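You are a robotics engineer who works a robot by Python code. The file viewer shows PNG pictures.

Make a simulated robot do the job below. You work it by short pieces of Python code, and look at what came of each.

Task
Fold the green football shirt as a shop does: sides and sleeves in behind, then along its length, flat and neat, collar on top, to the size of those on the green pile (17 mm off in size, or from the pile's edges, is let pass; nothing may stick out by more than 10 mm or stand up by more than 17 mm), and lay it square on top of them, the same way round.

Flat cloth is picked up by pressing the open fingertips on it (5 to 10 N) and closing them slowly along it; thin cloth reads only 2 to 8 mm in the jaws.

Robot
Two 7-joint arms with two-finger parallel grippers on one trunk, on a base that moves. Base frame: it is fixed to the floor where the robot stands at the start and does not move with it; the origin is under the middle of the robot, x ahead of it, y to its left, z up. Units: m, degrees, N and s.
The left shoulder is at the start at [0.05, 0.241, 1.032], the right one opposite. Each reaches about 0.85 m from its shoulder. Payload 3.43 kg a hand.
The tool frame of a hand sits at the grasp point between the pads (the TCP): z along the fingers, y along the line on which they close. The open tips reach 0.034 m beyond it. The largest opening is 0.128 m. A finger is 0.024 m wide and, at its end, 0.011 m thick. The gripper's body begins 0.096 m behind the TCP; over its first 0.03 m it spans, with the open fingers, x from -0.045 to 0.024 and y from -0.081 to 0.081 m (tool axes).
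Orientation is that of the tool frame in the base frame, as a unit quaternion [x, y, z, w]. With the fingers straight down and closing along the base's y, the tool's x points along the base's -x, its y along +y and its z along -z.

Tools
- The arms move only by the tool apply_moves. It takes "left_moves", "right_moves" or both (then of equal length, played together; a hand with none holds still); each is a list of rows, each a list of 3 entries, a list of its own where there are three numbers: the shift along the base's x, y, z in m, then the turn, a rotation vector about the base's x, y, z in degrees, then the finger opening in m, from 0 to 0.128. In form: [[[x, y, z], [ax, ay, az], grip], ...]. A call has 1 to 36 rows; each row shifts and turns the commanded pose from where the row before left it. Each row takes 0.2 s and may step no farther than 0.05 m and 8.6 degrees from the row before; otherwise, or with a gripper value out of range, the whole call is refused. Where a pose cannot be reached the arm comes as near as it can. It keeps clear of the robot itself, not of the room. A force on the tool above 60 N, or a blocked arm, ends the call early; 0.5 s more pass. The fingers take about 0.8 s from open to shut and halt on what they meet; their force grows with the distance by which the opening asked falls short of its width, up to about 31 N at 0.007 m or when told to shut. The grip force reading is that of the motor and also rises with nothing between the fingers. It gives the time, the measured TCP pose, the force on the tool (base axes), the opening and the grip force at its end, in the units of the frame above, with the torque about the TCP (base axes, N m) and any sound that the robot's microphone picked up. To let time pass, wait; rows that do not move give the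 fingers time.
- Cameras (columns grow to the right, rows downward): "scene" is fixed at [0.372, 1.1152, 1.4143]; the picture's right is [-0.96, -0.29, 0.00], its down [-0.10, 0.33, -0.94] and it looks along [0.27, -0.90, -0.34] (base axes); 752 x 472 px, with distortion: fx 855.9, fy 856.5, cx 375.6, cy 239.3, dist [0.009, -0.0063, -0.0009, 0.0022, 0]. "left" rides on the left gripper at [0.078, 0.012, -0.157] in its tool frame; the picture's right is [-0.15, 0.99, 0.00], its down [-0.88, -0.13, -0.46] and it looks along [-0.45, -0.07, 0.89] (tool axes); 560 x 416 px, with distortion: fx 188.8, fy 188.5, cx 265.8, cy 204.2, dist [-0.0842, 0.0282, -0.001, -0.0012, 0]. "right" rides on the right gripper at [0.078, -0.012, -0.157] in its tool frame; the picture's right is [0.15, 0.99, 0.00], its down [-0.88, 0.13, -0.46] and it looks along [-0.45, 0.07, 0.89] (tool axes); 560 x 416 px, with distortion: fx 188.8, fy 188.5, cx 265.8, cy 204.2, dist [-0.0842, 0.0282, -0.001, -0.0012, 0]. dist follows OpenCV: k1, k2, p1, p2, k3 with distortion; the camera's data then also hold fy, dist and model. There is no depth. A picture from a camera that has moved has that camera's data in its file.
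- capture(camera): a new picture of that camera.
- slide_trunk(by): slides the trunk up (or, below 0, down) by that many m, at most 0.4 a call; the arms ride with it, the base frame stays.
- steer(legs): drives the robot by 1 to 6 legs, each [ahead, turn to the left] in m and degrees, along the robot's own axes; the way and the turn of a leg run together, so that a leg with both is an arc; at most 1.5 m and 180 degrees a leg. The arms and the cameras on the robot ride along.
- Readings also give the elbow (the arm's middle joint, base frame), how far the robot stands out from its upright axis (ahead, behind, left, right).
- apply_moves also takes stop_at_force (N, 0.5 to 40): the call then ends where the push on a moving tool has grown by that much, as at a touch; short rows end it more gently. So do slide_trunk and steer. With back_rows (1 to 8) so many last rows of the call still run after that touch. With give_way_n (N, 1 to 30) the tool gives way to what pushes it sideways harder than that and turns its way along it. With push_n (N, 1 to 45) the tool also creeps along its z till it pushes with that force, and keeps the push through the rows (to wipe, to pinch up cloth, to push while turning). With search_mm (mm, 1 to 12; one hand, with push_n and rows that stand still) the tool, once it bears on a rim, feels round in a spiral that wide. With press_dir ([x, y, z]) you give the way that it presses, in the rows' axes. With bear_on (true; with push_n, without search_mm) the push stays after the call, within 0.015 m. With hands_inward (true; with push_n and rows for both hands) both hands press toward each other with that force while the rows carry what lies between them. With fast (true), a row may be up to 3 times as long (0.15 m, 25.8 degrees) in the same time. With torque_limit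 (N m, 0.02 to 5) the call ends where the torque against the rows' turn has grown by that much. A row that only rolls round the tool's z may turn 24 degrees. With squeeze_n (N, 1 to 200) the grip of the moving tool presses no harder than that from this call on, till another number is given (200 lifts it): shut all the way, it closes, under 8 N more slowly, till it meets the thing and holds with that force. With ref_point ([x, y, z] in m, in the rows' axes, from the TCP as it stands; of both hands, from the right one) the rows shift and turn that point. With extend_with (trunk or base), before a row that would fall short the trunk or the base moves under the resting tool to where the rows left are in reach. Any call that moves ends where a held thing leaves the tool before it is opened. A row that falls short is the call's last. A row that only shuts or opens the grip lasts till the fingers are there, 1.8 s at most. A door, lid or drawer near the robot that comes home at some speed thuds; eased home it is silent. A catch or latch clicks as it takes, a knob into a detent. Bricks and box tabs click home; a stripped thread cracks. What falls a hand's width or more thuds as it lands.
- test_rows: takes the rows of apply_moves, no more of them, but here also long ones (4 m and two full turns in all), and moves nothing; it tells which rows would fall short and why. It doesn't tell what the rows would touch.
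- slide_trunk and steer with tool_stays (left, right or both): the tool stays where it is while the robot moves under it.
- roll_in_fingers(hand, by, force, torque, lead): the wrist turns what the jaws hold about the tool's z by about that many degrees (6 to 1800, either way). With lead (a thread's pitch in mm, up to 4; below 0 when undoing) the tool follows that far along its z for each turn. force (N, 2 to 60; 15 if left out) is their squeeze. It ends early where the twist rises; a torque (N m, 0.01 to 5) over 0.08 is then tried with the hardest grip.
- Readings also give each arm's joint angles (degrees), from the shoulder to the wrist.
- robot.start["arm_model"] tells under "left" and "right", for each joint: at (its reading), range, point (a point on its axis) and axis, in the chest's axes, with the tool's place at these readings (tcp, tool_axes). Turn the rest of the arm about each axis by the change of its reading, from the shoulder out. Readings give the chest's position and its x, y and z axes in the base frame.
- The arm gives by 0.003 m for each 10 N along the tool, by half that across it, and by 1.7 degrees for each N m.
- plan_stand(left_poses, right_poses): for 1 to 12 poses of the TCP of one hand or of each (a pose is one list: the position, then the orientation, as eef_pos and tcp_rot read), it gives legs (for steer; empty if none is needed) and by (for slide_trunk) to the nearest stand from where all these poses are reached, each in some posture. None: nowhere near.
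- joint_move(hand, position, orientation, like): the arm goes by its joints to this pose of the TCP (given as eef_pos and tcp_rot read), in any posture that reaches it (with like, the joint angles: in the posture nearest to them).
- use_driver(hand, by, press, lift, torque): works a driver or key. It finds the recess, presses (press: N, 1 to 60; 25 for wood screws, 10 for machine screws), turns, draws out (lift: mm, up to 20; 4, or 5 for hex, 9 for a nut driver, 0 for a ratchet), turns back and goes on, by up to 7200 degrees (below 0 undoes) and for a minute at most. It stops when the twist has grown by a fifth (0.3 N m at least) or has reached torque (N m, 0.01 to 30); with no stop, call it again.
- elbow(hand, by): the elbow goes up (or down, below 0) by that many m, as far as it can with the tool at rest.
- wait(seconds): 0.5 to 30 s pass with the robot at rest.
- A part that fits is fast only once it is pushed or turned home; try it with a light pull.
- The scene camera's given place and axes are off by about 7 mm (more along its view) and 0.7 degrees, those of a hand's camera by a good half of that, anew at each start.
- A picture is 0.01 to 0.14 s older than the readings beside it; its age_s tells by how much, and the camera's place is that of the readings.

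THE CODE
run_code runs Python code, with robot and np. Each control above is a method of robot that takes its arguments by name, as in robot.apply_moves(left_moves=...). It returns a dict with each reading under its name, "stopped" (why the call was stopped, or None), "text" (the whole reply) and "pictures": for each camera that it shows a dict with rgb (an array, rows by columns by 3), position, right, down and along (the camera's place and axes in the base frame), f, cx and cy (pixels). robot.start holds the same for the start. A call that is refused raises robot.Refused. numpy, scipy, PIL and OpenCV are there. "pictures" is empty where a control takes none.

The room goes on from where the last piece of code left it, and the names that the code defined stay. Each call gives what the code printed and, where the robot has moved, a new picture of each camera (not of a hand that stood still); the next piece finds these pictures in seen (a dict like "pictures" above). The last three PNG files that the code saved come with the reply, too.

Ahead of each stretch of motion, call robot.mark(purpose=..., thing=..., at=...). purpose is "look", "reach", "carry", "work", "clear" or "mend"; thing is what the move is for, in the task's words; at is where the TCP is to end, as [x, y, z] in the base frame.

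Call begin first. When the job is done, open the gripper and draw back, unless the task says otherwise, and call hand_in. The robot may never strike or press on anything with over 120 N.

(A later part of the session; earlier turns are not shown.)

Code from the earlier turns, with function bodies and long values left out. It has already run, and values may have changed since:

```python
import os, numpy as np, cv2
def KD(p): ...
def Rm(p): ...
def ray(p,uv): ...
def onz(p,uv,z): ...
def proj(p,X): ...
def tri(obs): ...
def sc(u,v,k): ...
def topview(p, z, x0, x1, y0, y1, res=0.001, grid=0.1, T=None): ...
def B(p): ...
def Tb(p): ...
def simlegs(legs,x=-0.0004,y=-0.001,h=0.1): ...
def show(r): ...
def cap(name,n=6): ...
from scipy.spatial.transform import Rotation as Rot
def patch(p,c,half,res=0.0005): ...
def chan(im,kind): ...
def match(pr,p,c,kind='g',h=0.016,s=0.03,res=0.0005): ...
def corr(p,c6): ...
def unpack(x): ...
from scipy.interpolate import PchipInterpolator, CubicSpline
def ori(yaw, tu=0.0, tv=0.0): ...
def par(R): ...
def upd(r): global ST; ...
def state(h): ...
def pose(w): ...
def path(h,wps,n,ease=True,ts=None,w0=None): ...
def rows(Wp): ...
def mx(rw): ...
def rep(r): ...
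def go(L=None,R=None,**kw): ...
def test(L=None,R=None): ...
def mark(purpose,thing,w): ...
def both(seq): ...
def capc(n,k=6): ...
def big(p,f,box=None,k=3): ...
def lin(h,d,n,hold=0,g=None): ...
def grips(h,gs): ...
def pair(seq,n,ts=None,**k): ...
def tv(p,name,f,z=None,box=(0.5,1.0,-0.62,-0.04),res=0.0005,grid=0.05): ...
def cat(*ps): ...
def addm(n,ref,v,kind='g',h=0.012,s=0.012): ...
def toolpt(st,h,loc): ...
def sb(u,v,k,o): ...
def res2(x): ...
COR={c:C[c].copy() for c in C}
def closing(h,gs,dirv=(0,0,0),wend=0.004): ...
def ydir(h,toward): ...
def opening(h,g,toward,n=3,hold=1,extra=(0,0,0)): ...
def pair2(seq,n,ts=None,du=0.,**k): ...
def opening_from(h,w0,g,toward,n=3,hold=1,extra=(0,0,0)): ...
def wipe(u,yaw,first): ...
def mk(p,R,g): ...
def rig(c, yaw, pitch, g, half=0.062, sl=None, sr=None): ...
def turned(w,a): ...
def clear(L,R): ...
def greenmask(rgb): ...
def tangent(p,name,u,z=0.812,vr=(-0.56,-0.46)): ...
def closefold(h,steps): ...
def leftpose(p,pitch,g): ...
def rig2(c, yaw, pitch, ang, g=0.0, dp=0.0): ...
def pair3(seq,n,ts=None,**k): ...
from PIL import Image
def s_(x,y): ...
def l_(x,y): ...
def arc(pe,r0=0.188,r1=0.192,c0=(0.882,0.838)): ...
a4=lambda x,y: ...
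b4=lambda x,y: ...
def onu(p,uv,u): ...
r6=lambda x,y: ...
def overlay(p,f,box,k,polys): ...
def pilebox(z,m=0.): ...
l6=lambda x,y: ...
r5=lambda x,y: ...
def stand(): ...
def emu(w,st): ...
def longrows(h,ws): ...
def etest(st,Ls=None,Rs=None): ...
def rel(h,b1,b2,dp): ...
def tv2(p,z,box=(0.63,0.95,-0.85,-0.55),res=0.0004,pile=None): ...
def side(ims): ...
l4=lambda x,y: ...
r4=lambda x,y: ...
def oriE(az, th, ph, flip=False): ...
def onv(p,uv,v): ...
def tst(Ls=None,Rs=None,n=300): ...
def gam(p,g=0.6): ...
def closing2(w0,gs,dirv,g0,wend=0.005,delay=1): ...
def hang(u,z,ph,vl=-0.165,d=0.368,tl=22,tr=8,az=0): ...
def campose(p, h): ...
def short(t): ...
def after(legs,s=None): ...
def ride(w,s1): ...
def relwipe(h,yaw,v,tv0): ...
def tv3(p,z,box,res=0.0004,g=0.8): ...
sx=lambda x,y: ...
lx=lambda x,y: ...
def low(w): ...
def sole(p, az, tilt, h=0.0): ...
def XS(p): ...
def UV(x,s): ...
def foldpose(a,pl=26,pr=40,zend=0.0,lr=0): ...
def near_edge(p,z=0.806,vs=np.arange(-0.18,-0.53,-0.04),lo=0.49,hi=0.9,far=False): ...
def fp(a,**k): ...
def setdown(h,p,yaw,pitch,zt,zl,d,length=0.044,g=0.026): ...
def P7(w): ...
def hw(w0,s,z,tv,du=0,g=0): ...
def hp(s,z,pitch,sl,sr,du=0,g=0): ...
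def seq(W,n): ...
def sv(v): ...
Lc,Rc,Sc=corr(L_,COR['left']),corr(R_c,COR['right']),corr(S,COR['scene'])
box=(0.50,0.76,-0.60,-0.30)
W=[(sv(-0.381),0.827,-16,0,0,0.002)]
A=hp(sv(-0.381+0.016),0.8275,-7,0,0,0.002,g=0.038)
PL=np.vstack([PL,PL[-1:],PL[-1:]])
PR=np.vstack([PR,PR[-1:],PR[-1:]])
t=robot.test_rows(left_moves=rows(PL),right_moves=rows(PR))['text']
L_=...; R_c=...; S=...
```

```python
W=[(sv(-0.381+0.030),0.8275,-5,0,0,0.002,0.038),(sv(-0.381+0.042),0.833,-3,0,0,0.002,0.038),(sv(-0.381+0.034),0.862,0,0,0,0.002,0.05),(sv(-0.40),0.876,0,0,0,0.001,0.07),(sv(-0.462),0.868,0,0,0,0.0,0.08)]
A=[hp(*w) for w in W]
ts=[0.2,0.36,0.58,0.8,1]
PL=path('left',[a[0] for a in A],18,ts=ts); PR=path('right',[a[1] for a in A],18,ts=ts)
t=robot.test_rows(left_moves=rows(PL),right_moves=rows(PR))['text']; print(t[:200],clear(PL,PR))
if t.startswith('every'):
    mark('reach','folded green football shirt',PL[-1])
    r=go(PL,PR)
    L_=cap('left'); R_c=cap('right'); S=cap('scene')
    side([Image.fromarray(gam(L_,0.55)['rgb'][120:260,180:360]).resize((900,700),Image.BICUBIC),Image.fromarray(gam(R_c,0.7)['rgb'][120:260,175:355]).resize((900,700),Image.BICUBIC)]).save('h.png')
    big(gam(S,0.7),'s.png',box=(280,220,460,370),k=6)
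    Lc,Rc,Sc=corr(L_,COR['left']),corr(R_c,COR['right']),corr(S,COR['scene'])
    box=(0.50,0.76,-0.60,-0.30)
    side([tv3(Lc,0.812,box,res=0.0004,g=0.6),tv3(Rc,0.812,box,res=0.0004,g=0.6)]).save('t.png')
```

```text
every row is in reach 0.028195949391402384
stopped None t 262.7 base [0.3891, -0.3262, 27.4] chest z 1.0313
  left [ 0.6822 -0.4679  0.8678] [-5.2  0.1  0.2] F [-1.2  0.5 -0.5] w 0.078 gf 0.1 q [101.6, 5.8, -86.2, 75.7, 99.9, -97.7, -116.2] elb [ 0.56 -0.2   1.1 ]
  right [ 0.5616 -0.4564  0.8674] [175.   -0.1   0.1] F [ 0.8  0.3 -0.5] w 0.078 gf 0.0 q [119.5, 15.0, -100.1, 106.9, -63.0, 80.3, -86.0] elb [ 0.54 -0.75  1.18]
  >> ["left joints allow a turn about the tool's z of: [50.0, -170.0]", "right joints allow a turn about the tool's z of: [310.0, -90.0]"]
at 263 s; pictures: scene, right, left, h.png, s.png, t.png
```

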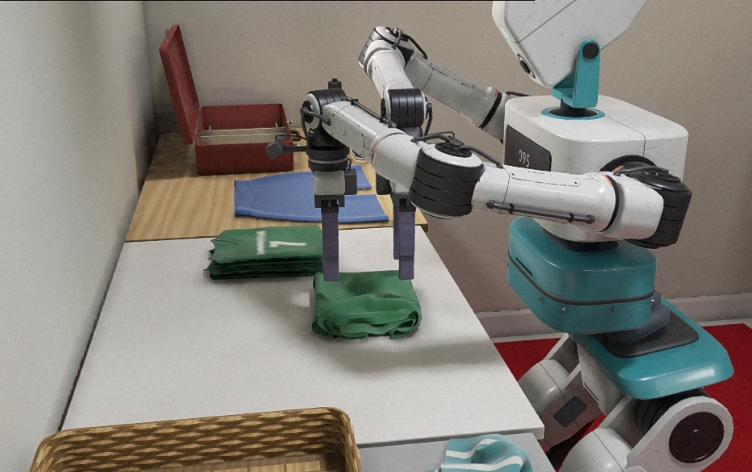

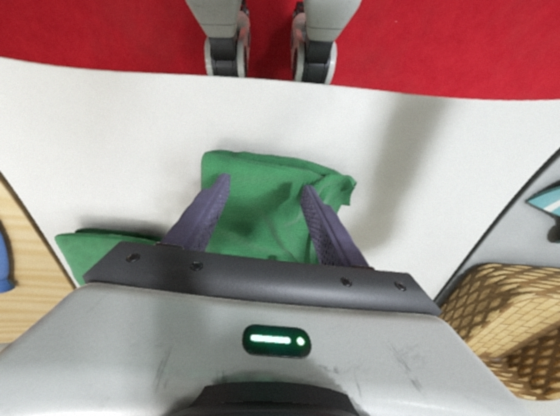

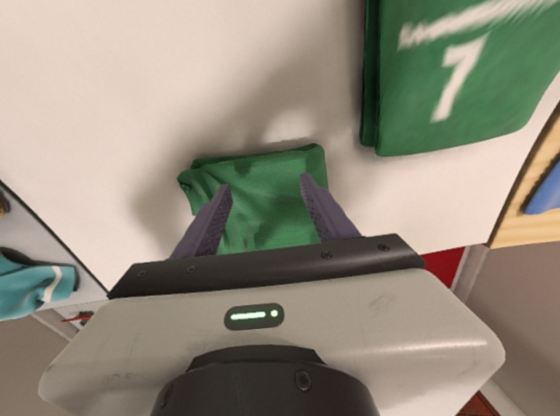

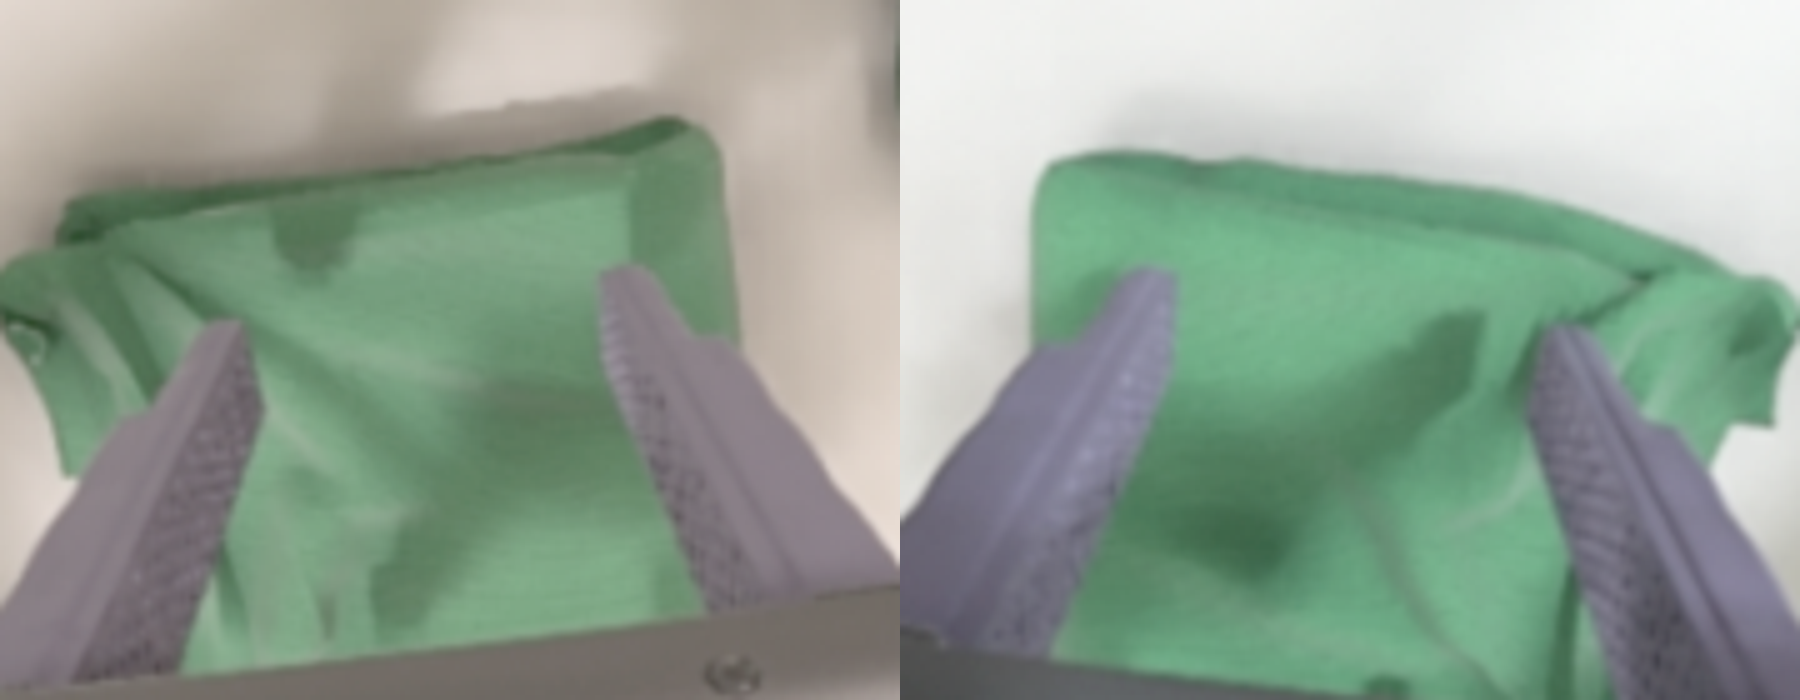

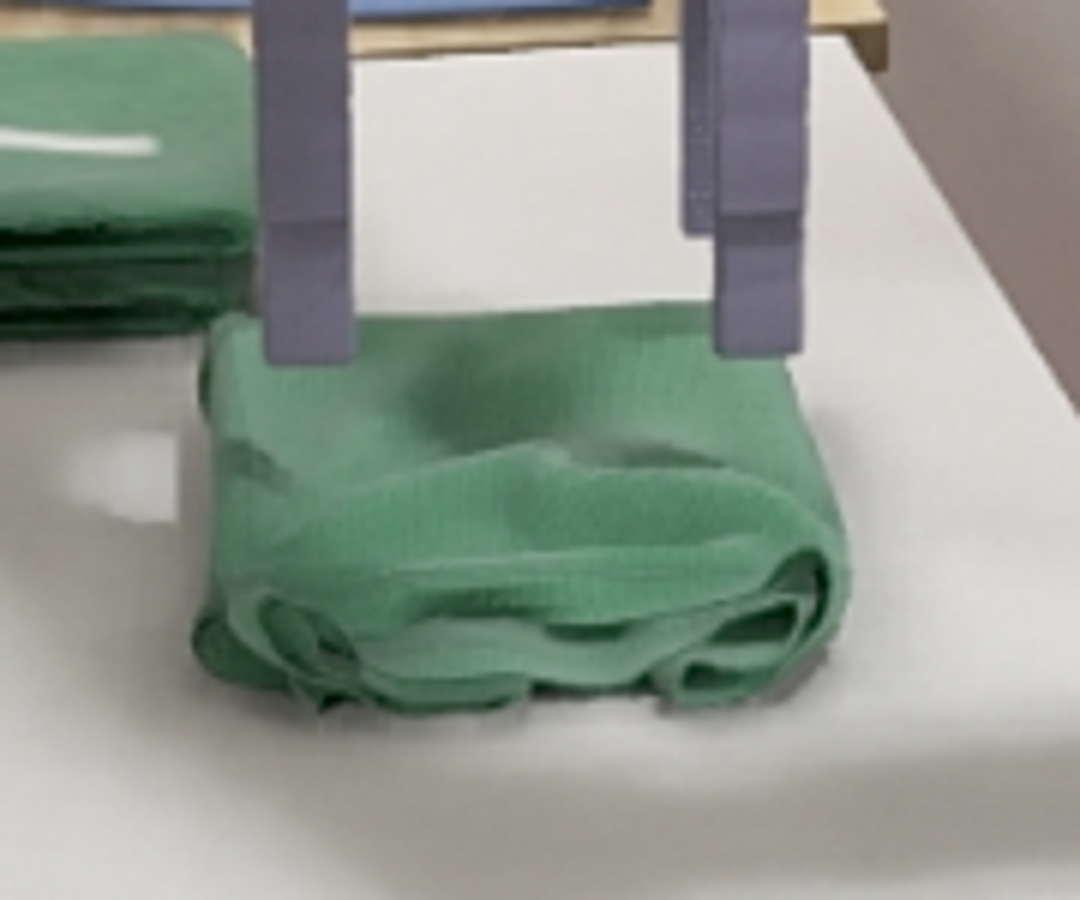

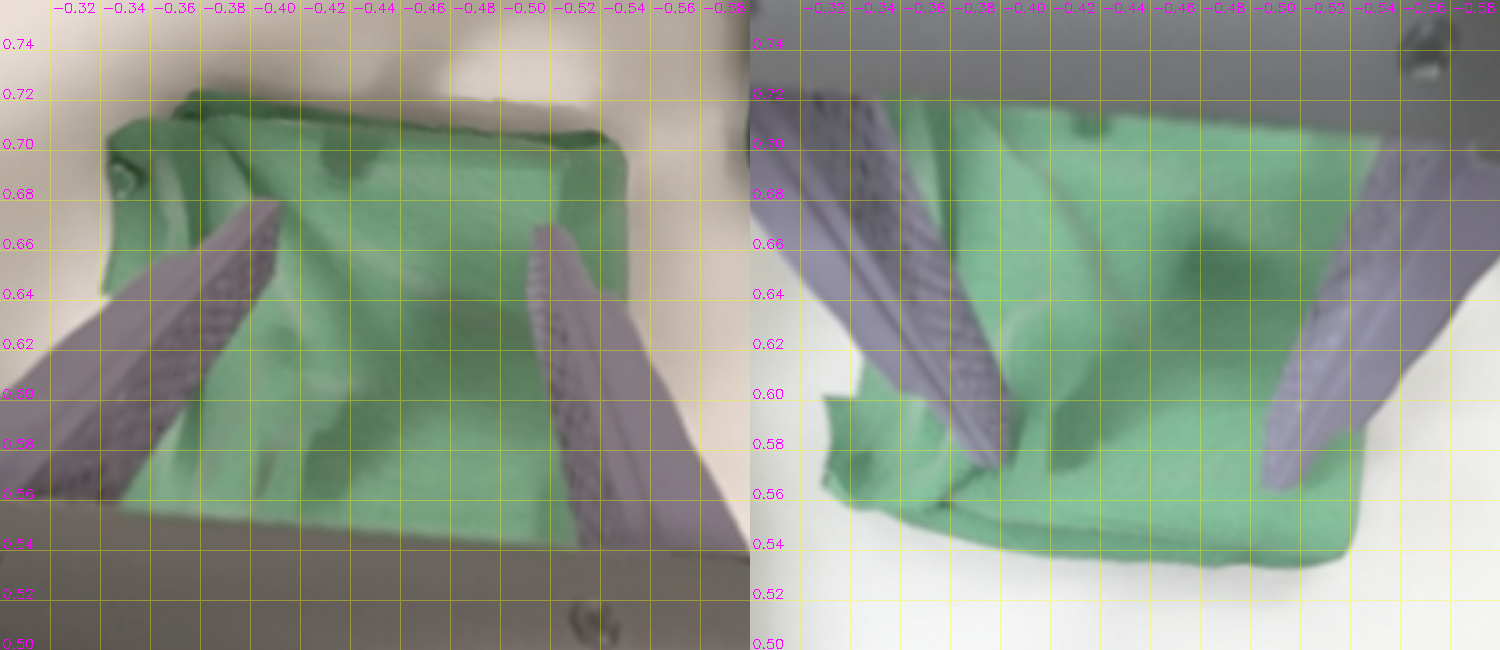

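```python
def rg(c,yaw,pitch,g,half=0.061,sl=0,sr=0,dz=0):
    a,b=rig(np.array(c,float)-[0,0,dz],yaw,pitch,g,half=half,sl=sl,sr=sr)
    b=mk(b[:3],ori(*b[3:6])*Rot.from_euler('z',180,degrees=True),g)
    if b[3]<0: b[3]+=360
    return a,b
def lay_test(st,dz,pe,ue=0.835,sl=5,sr=5):
    W=[((0.64,-0.70,1.07),-25),((0.68,-0.70,1.01),-5),((0.77,-0.70,0.97),pe*0.5),((ue,-0.70,0.875),pe),((ue+0.035,-0.70,0.87),pe-8)]
    A=[rg(c,90,p,0.01,sl=sl,sr=sr,dz=dz) for c,p in W]
    pre=rg((0.60,-0.46,0.95),45,0,0.01)
    a={'left_moves':rows(np.array([state('left'),pre[0]]+[emu(x[0],st) for x in A])),'right_moves':rows(np.array([state('right'),pre[1]]+[emu(x[1],st) for x in A]))}
    return short(robot.test_rows(**a)['text'])
for st in [(0.29,-0.533,-5),(0.29,-0.533,-10),(0.29,-0.533,-15),(0.32,-0.53,-5),(0.32,-0.53,-10),(0.32,-0.53,-15),(0.35,-0.52,-10),(0.35,-0.52,-15)]:
    for pe in (35,30,25,20,15,10,5,0):
        t=lay_test(st,0.12,pe)
        if t.startswith('every'): break
        last=t
    print(st,pe,t[:60],'||',last[:200])
```

```text
(0.29, -0.533, -5) 0 right hand would fall short: row 2, 3, 4, 5, 6 (row 2: joint || right hand would fall short: row 2, 3, 4, 5, 6 (row 2: joint 6, 7 at its end (1 is at the shoulder); short by 0.041 m an
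(0.29, -0.533, -10) 0 right hand would fall short: row 2, 3, 4, 5, 6 (row 2: joint || right hand would fall short: row 2, 3, 4, 5, 6 (row 2: joint 7 at its end (1 is at the shoulder); short by 0.04 m and 21
(0.29, -0.533, -15) 0 right hand would fall short: row 2, 3, 4, 5, 6 (row 2: joint || right hand would fall short: row 2, 3, 4, 5, 6 (row 2: joint 6, 7 at its end (1 is at the shoulder); short by 0.032 m an
(0.32, -0.53, -5) 0 right hand would fall short: row 2, 3, 4, 5, 6 (row 2: joint || right hand would fall short: row 2, 3, 4, 5, 6 (row 2: joint 6, 7 at its end (1 is at the shoulder); short by 0.035 m an
(0.32, -0.53, -10) 0 right hand would fall short: row 2, 3, 4, 5, 6 (row 2: joint || right hand would fall short: row 2, 3, 4, 5, 6 (row 2: joint 6, 7 at its end (1 is at the shoulder); short by 0.035 m an
(0.32, -0.53, -15) 0 right hand would fall short: row 2, 3, 4, 5, 6 (row 2: joint || right hand would fall short: row 2, 3, 4, 5, 6 (row 2: joint 6, 7 at its end (1 is at the shoulder); short by 0.029 m an
(0.35, -0.52, -10) 0 right hand would fall short: row 2, 3, 4, 5, 6 (row 2: joint || right hand would fall short: row 2, 3, 4, 5, 6 (row 2: joint 6, 7 at its end (1 is at the shoulder); short by 0.033 m an
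(0.35, -0.52, -15) 0 right hand would fall short: row 2, 3, 4, 5, 6 (row 2: joint || right hand would fall short: row 2, 3, 4, 5, 6 (row 2: joint 6, 7 at its end (1 is at the shoulder); short by 0.031 m an
at 263 s; pictures: scene
```

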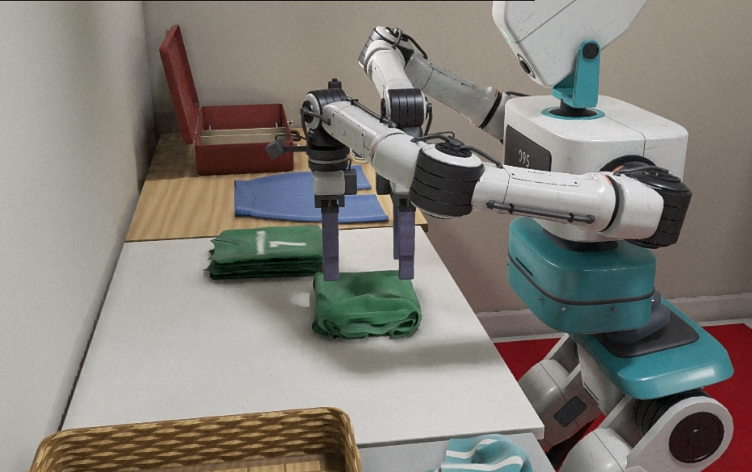

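```python
def rg(c,yaw,pitch,g,half=0.061,sl=10,sr=10,dz=0):
    return rig(np.array(c,float)-[0,0,dz],yaw,pitch,g,half=half,sl=sl,sr=sr)
for s in (6,8,10,12,14): 
    a,b=rg((0.6,-0.46,0.9),90,0,0.01,sl=s,sr=s); print(s,round(clear([a],[b]),3))
def lay_test(st,dz,pe,ue=0.835,sl=10,sr=10):
    W=[((0.66,-0.70,1.07),-25),((0.68,-0.70,1.01),-5),((0.77,-0.70,0.97),pe*0.5),((ue,-0.70,0.875),pe),((ue+0.035,-0.70,0.87),pe-8)]
    A=[rg(c,90,p,0.01,sl=sl,sr=sr,dz=dz) for c,p in W]
    pre=rg((0.60,-0.46,0.92),60,0,0.01,half=0.13)
    a={'left_moves':rows(np.array([state('left'),pre[0]]+[emu(x[0],st) for x in A])),'right_moves':rows(np.array([state('right'),pre[1]]+[emu(x[1],st) for x in A]))}
    return short(robot.test_rows(**a)['text'])
for st in [(0.29,-0.533,-5),(0.29,-0.533,-10),(0.29,-0.533,-15),(0.32,-0.53,-5),(0.32,-0.53,-10),(0.32,-0.53,-15),(0.35,-0.52,-10),(0.35,-0.52,-15)]:
    last=''
    for pe in (35,30,25,20,15,10,5,0):
        t=lay_test(st,0.12,pe)
        if t.startswith('every'): break
        last=t
    print(st,pe,t[:60],'||',last[:200])
```

```text
6 0.009
8 0.022
10 0.036
12 0.049
14 0.063
(0.29, -0.533, -5) 10 every row is in reach || left hand would fall short: row 5, 6 (row 5: the arm is stretched; short by 0.009 m and 1.0 degrees
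(0.29, -0.533, -10) 15 every row is in reach || left hand would fall short: row 5, 6 (row 5: the arm is stretched; short by 0.006 m and 0.0 degrees | right hand would fall short: row 5, 6 (row 5: the arm is stretched; short by 0.02 m and 2.0 degree
(0.29, -0.533, -15) 10 every row is in reach || right hand would fall short: row 5, 6 (row 5: joint 4 at its end (1 is at the shoulder); short by 0.021 m and 1.0 degree
(0.32, -0.53, -5) 15 every row is in reach || left hand would fall short: row 6 (row 6: the arm would meet the robot's body; short by 0.019 m and 5.0 degrees
(0.32, -0.53, -10) 20 every row is in reach || right hand would fall short: row 5, 6 (row 5: the arm is stretched; short by 0.011 m and 1.0 degrees
(0.32, -0.53, -15) 15 every row is in reach || right hand would fall short: row 5, 6 (row 5: joint 4 at its end (1 is at the shoulder); short by 0.012 m and 1.0 degree
(0.35, -0.52, -10) 25 every row is in reach || right hand would fall short: row 5, 6 (row 5: the arm is stretched; short by 0.004 m and 0.0 degrees
(0.35, -0.52, -15) 20 every row is in reach || right hand would fall short: row 5, 6 (row 5: the arm is stretched; short by 0.003 m and 0.0 degrees
at 263 s; pictures: scene
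```

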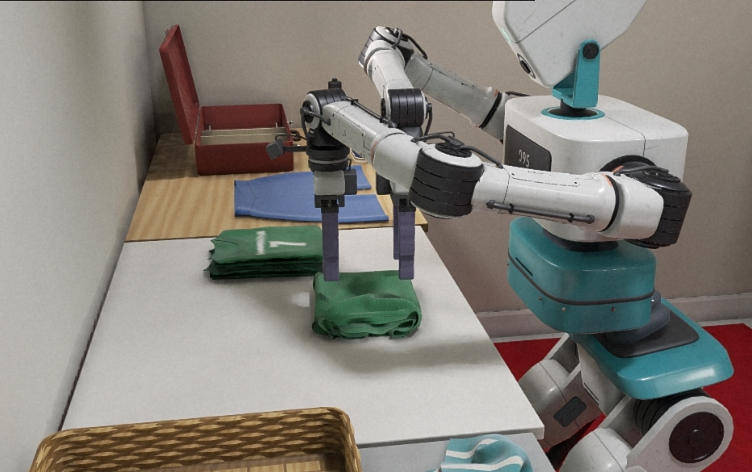

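```python
def grasp_test(st,dz,vf,pg=-88,sl=11,sr=11):
    W=[((0.40,vf,0.90),-45,0.09),((0.375,vf,0.80),pg,0.09),((0.448,vf,0.80),pg,0.09),((0.47,vf,0.90),pg*0.75,0.01),((0.54,vf,1.00),-40,0.01),((0.56,vf,1.09),-25,0.01)]
    A=[rg(c,90,p,g,sl=sl,sr=sr,dz=dz) for c,p,g in W]
    pre=rg((0.60,-0.46,0.92),60,0,0.01,half=0.13)
    a={'left_moves':rows(np.array([state('left'),pre[0]]+[emu(x[0],st) for x in A])),'right_moves':rows(np.array([state('right'),pre[1]]+[emu(x[1],st) for x in A]))}
    return short(robot.test_rows(**a)['text'])
for u in (0.0,-0.05,-0.1,-0.15,-0.2):
    for dz in (0,0.12):
        print(u,dz,grasp_test((u,-0.47,2),dz,-0.47)[:250])
```

```text
0.0 0 left hand would fall short: row 2, 3, 4, 5 (row 2: joint 4 at its end (1 is at the shoulder); short by 0.004 m and 2.0 d | right hand would fall short: row 2, 3, 4, 5 (row 2: joint 4 at its end (1 is at the shoulder); short by 0.017 m and 12.0
0.0 0.12 left hand would fall short: row 2, 3, 4 (row 2: joint 4 at its end (1 is at the shoulder); short by 0.009 m and 3.0 degr | right hand would fall short: row 2, 3, 4, 5 (row 2: joint 4 at its end (1 is at the shoulder); short by 0.071 m and 23.0
-0.05 0 left hand would fall short: row 3, 4 (row 3: joint 4 at its end (1 is at the shoulder); short by 0.097 m and 33.0 degree | right hand would fall short: row 3, 4, 5 (row 3: joint 4 at its end (1 is at the shoulder); short by 0.111 m and 37.0 de
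-0.05 0.12 right hand would fall short: row 3, 4, 5 (row 3: joint 3, 5 at its end (1 is at the shoulder); short by 0.086 m and 29.0
-0.1 0 right hand would fall short: row 3, 4, 5 (row 3: joint 3, 5 at its end (1 is at the shoulder); short by 0.048 m and 17.0
-0.1 0.12 right hand would fall short: row 3, 4, 5 (row 3: joint 3, 5 at its end (1 is at the shoulder); short by 0.092 m and 31.0
-0.15 0 left hand would fall short: row 7 (row 7: the arm is stretched; short by 0.026 m and 4.0 degrees | right hand would fall short: row 3, 4, 5, 7 (row 3: joint 3, 5 at its end (1 is at the shoulder); short by 0.058 m and 1
-0.15 0.12 right hand would fall short: row 3, 4, 5 (row 3: joint 3, 5 at its end (1 is at the shoulder); short by 0.093 m and 32.0
-0.2 0 left hand would fall short: row 7 (row 7: the arm is stretched; short by 0.062 m and 9.0 degrees | right hand would fall short: row 3, 4, 5, 7 (row 3: joint 3, 5 at its end (1 is at the shoulder); short by 0.061 m and 2
-0.2 0.12 left hand would fall short: row 7 (row 7: the arm is stretched; short by 0.031 m and 5.0 degrees | right hand would fall short: row 3, 4, 5, 7 (row 3: joint 5 at its end (1 is at the shoulder); short by 0.093 m and 32.0
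at 263 s; pictures: scene
```

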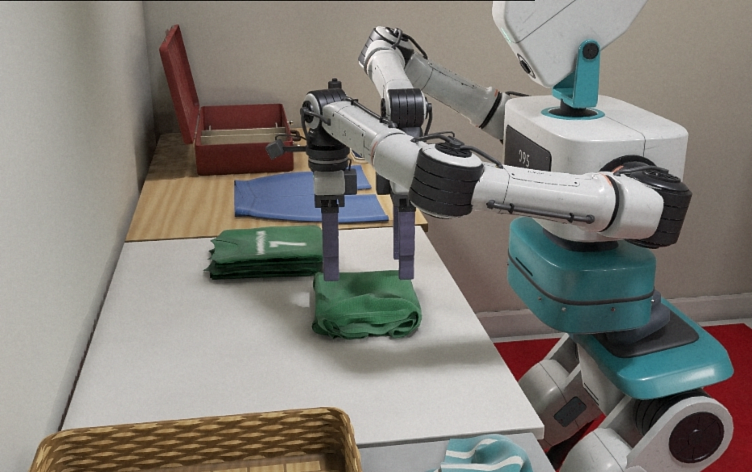

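```python
from scipy.ndimage import map_coordinates
def table_edge(p,vs):
    out=[]
    for v in vs:
        us=np.arange(0.42,0.49,0.00025); uv=proj(p,[B([u,v,0.800]) for u in us])
        g=map_coordinates(p['rgb'][...,1].astype(float),[uv[:,1],uv[:,0]],order=1)
        m=(g[:20].mean()+g[-20:].mean())/2; out.append(us[np.argmax(g>m)])
    return np.round(out,4)
print(table_edge(Rc,[-0.25,-0.3,-0.35,-0.4,-0.5,-0.57,-0.62,-0.7]))
C0=np.array([0.626,-0.44,0]); A0=-4.8
def mv(w,c,ang):
    Rz=Rot.from_euler('z',ang,degrees=True); w=np.array(w,float)
    p=Rz.apply(w[:3]-C0)+np.array([c[0],c[1],0]); t=Rz.apply([w[4],w[5],0])
    return np.r_[p,w[3]+ang,t[0],t[1],w[6]]
VF=-0.47
SW=[((0.618,-0.444),25),((0.598,-0.456),60),((0.572,-0.467),88),((0.545,VF),94.8),((0.497,VF),94.8)]
def spinpath(w,n=32,SW=SW,ts=(0.22,0.46,0.68,0.8,1)):
    K=np.array([[C0[0],C0[1],0]]+[[c[0],c[1],a] for c,a in SW]); f=PchipInterpolator(np.r_[0,ts],K,axis=0)
    t=np.linspace(0,1,n+1); a=2.5/n; tt=np.linspace(0,1,2001); v=np.minimum(1,np.minimum(tt,1-tt)/a); s=np.cumsum(v); s=(s-s[0])/(s[-1]-s[0]); t=np.interp(t,tt,s)
    return np.array([mv(w,k[:2],k[2]) for k in f(t)])
for yr in (170,165,160,155):
    wl=np.array([0.684,-0.462,0.814,-4.8,0,2,0.07]); wr=np.array([0.566,-0.448,0.814,yr,0,2,0.06])
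    PL=np.vstack([state('left'),spinpath(wl,16)]); PR=np.vstack([state('right'),spinpath(wr,16)])
    print(yr,round(clear(PL,PR),3),short(robot.test_rows(left_moves=rows(PL),right_moves=rows(PR))['text']))
print(PL[-1],PR[-1])
```

```text
[0.4507 0.4505 0.4502 0.4497 0.4492 0.4487 0.4485 0.448 ]
170 0.022 every row is in reach
165 0.02 every row is in reach
160 0.019 every row is in reach
155 0.016 every row is in reach
[ 0.5141 -0.4104  0.814  90.     -1.993  -0.1674  0.07  ] [  0.51    -0.5291   0.814  249.8     -1.993   -0.1674   0.06  ]
at 263 s; pictures: scene
```

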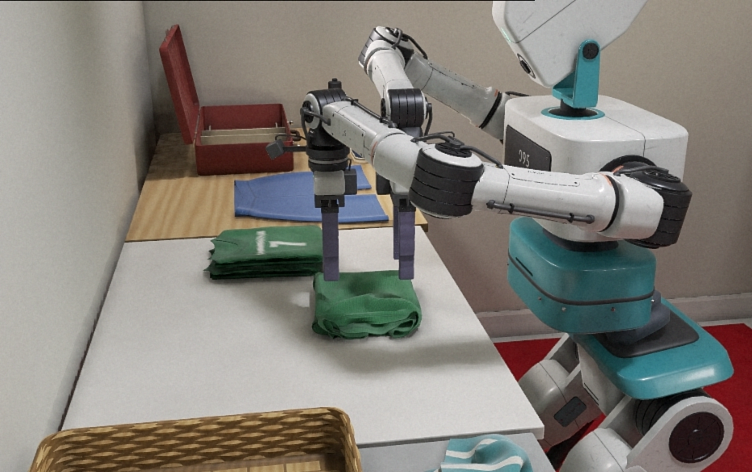

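```python
wl=np.array([0.684,-0.463,0.825,-4.8,0,2,0.07]); wr=np.array([0.567,-0.450,0.825,168,0,2,0.064])
l1=wl.copy(); l1[2]=0.845; r1=wr.copy(); r1[2]=0.845
PL=path('left',[l1,wl],7); PR=path('right',[r1,wr],7)
print(clear(PL,PR),mx(rows(PR)))
mark('reach','folded green football shirt',wl)
r=go(PL,PR)
r=go(lin('left',[0,0,0],1,hold=4),lin('right',[0,0,0],1,hold=4),push_n=5,press_dir=[0,0,-1])
L_=cap('left'); R_c=cap('right'); S=cap('scene')
side([Image.fromarray(gam(L_,0.55)['rgb'][100:260,160:370]).resize((840,640),Image.BICUBIC),Image.fromarray(gam(R_c,0.7)['rgb'][100:260,170:380]).resize((840,640),Image.BICUBIC)]).save('h.png')
big(gam(S,0.7),'s.png',box=(280,220,460,370),k=6)
```

```text
0.01988894381427285 (np.float64(0.0101), np.float64(2.84))
stopped None t 264.7 base [0.3891, -0.3262, 27.4] chest z 1.0321
  left [ 0.6841 -0.4627  0.8254] [-4.7  0.3  2.2] F [-0.2 -0.   0. ] w 0.0699 gf 0.1 q [97.9, 5.8, -89.0, 77.3, 96.2, -95.3, -114.9] elb [ 0.56 -0.2   1.08]
  right [ 0.5663 -0.4499  0.825 ] [167.8  -0.3   2. ] F [-0.2 -0.6  1.4] w 0.0632 gf 0.1 q [116.3, 14.5, -104.7, 108.6, -67.4, 73.4, -78.1] elb [ 0.55 -0.75  1.16]
  >> ["left joints allow a turn about the tool's z of: [50.0, -170.0]", "right joints allow a turn about the tool's z of: [160.0, -100.0]"]
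stopped None t 266.1 base [0.3891, -0.3262, 27.4] chest z 1.0322
  left [ 0.6843 -0.4633  0.8151] [-4.7  0.3  2.1] F [-1.  -1.9  1.6] w 0.0697 gf 0.0 q [96.8, 5.8, -89.5, 77.6, 95.3, -94.4, -114.7] elb [ 0.56 -0.2   1.07]
  right [ 0.5666 -0.4502  0.8212] [167.8  -0.2   2. ] F [-0.4 -1.5  2.4] w 0.0632 gf 0.2 q [116.0, 14.4, -105.1, 108.7, -67.9, 73.1, -77.9] elb [ 0.55 -0.75  1.16]
  >> ["left joints allow a turn about the tool's z of: [50.0, -290.0]", "right joints allow a turn about the tool's z of: [160.0, -100.0]"]
at 268 s; pictures: scene, right, left, h.png, s.png
```

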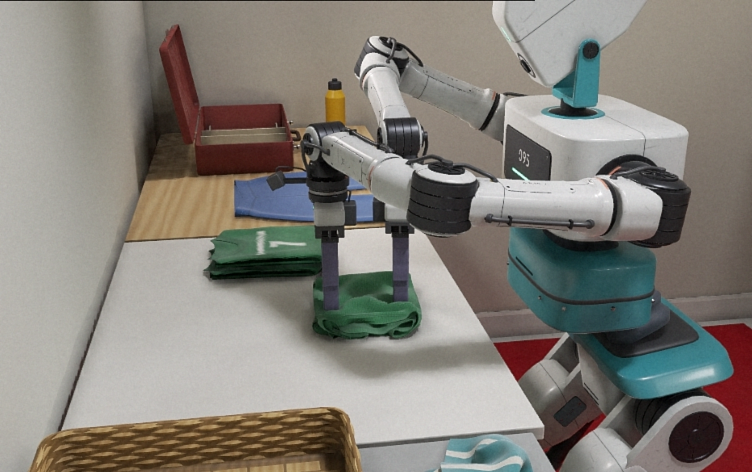

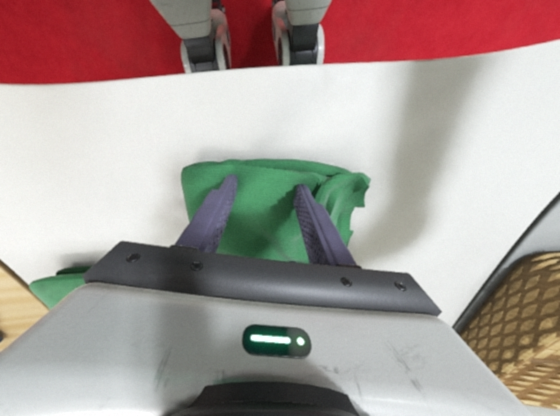

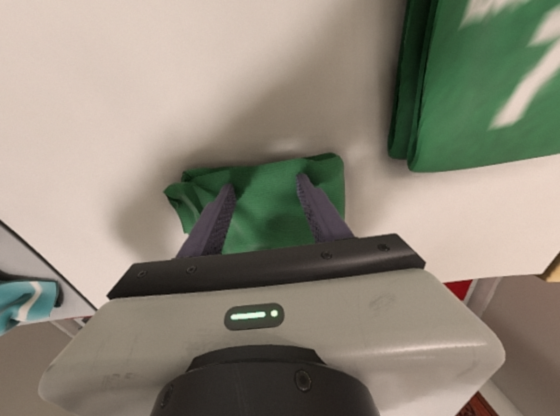

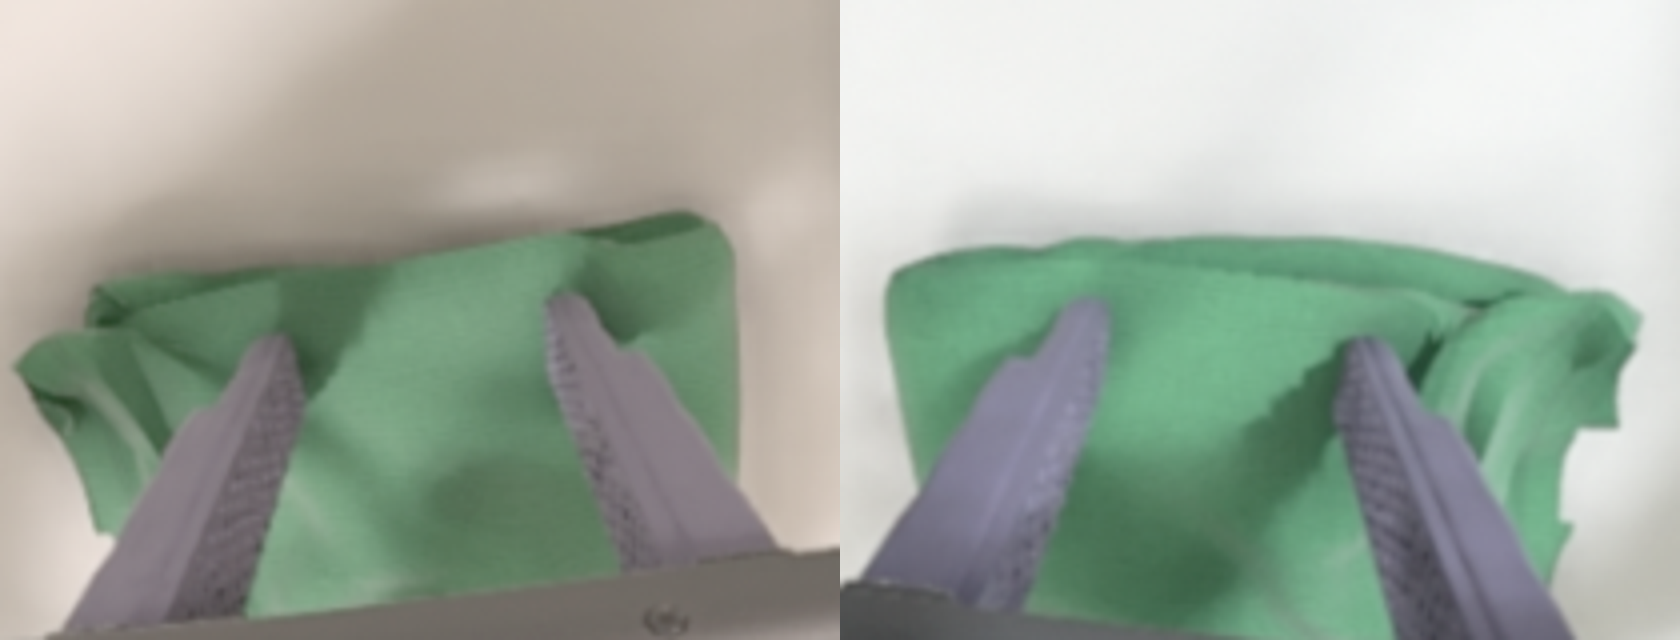

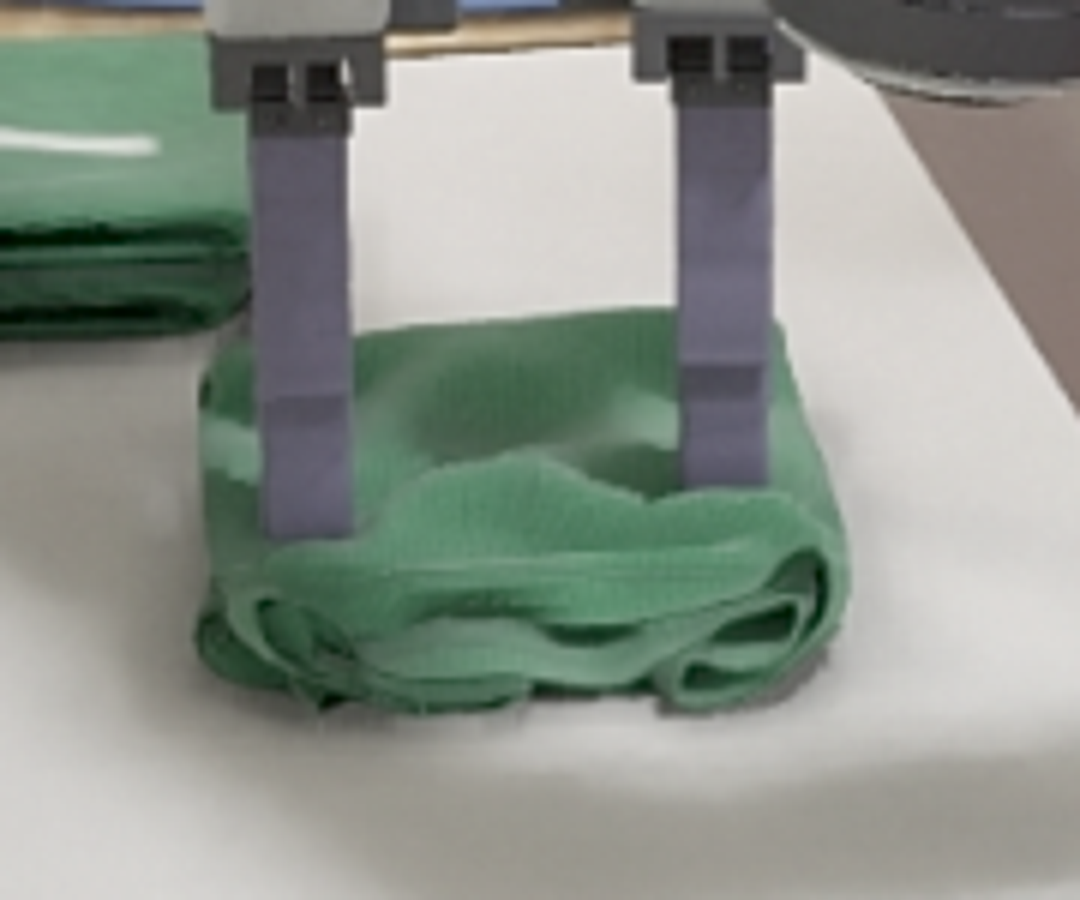

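```python
mark('reach','folded green football shirt',state('left'))
r=go(lin('left',[0,0,0],1,hold=7),lin('right',[0,0,0],1,hold=7),push_n=5.5,press_dir=[0,0,-1])
S=cap('scene'); big(gam(S,0.7),'s.png',box=(280,220,460,370),k=6)
```

```text
stopped None t 269.4 base [0.3891, -0.3262, 27.4] chest z 1.0322
  left [ 0.6841 -0.4634  0.8114] [-4.7  0.4  1.9] F [-0.9 -1.4  4.4] w 0.0697 gf 0.0 q [96.4, 5.9, -89.6, 77.9, 95.0, -94.0, -114.6] elb [ 0.56 -0.2   1.07]
  right [ 0.5663 -0.4504  0.8166] [167.8  -0.2   2. ] F [-2.1 -2.2  2.5] w 0.0632 gf 0.1 q [115.6, 14.4, -105.5, 108.9, -68.5, 72.6, -77.7] elb [ 0.55 -0.75  1.16]
  >> ["left joints allow a turn about the tool's z of: [50.0, -290.0]", "right joints allow a turn about the tool's z of: [160.0, -100.0]"]
at 269 s; pictures: scene, right, left, s.png
```

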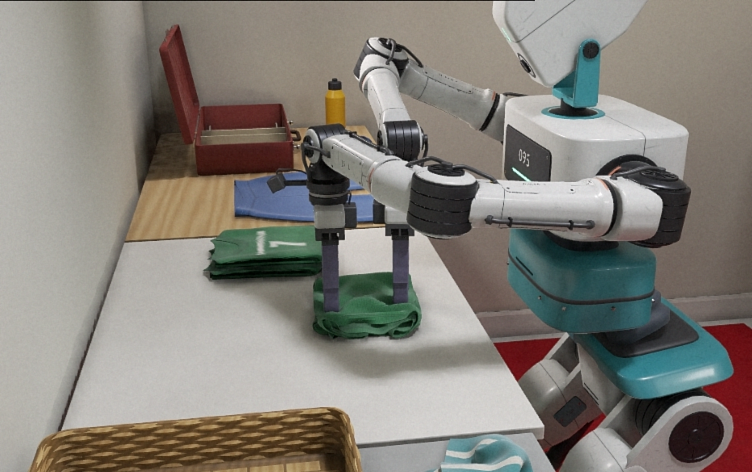

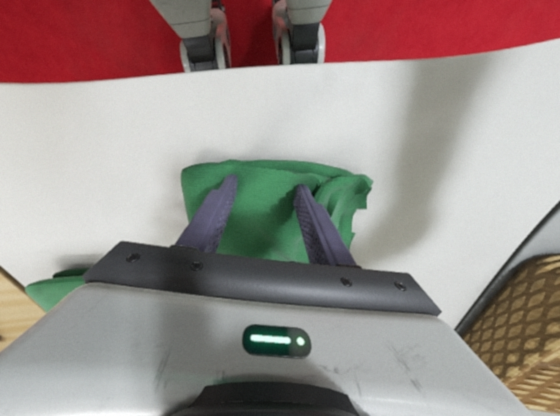

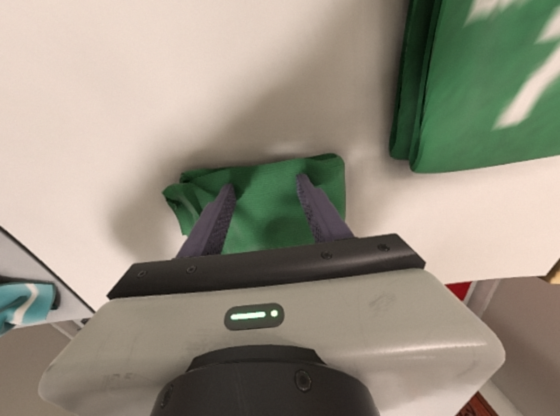

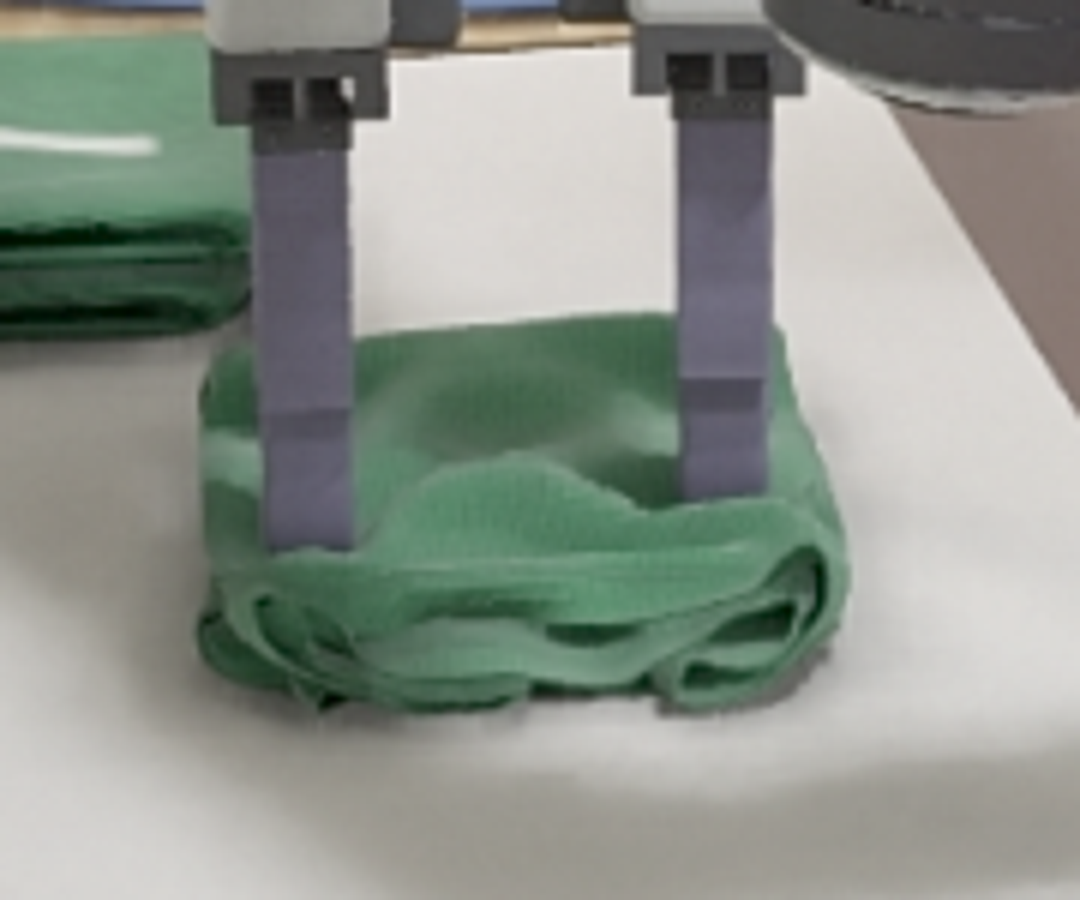

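```python
wl0=state('left'); wr0=state('right')
SW=[((0.618,-0.444),25),((0.598,-0.456),60),((0.572,-0.467),88),((0.545,VF),94.8),((0.4935,VF),94.8)]
SPL=spinpath(wl0,40,SW); SPR=spinpath(wr0,40,SW)
SPR[1:,2]-=0.002; 
k=13
PL=np.vstack([SPL[:1],SPL[:k+1]]); PR=np.vstack([wr0,SPR[:k+1]]); PR[1,2]-=0.002
print(mx(rows(PL)),mx(rows(PR)),PL[-1])
mark('carry','folded green football shirt: turn it on the table',SPL[-1])
r=go(PL,PR)
L_=cap('left'); R_c=cap('right'); S=cap('scene')
side([Image.fromarray(gam(L_,0.55)['rgb'][100:260,160:370]).resize((840,640),Image.BICUBIC),Image.fromarray(gam(R_c,0.7)['rgb'][100:260,170:380]).resize((840,640),Image.BICUBIC)]).save('h.png')
big(gam(S,0.7),'s.png',box=(290,220,470,370),k=6)
```

```text
(np.float64(0.0043), np.float64(3.98)) (np.float64(0.0043), np.float64(3.98)) [ 0.6718 -0.4303  0.8114 33.5554 -0.8739  1.7443  0.07  ]
stopped None t 272.6 base [0.3891, -0.3262, 27.4] chest z 1.0322
  left [ 0.6718 -0.4302  0.8107] [33.3 -1.1  1.5] F [ 0.2 -1.   4.2] w 0.0697 gf 0.0 q [96.9, 12.6, -90.4, 84.6, 97.2, -93.5, -76.6] elb [ 0.56 -0.16  1.07]
  right [ 0.5709 -0.4927  0.8145] [-153.7   -1.2    1.7] F [0.5 2.5 1.2] w 0.0632 gf 0.2 q [112.0, 22.8, -103.1, 113.0, -71.4, 76.9, -118.6] elb [ 0.55 -0.8   1.14]
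  >> ["left joints allow a turn about the tool's z of: [90.0, -250.0]", "right joints allow a turn about the tool's z of: [160.0, -50.0]"]
at 273 s; pictures: scene, right, left, h.png, s.png
```

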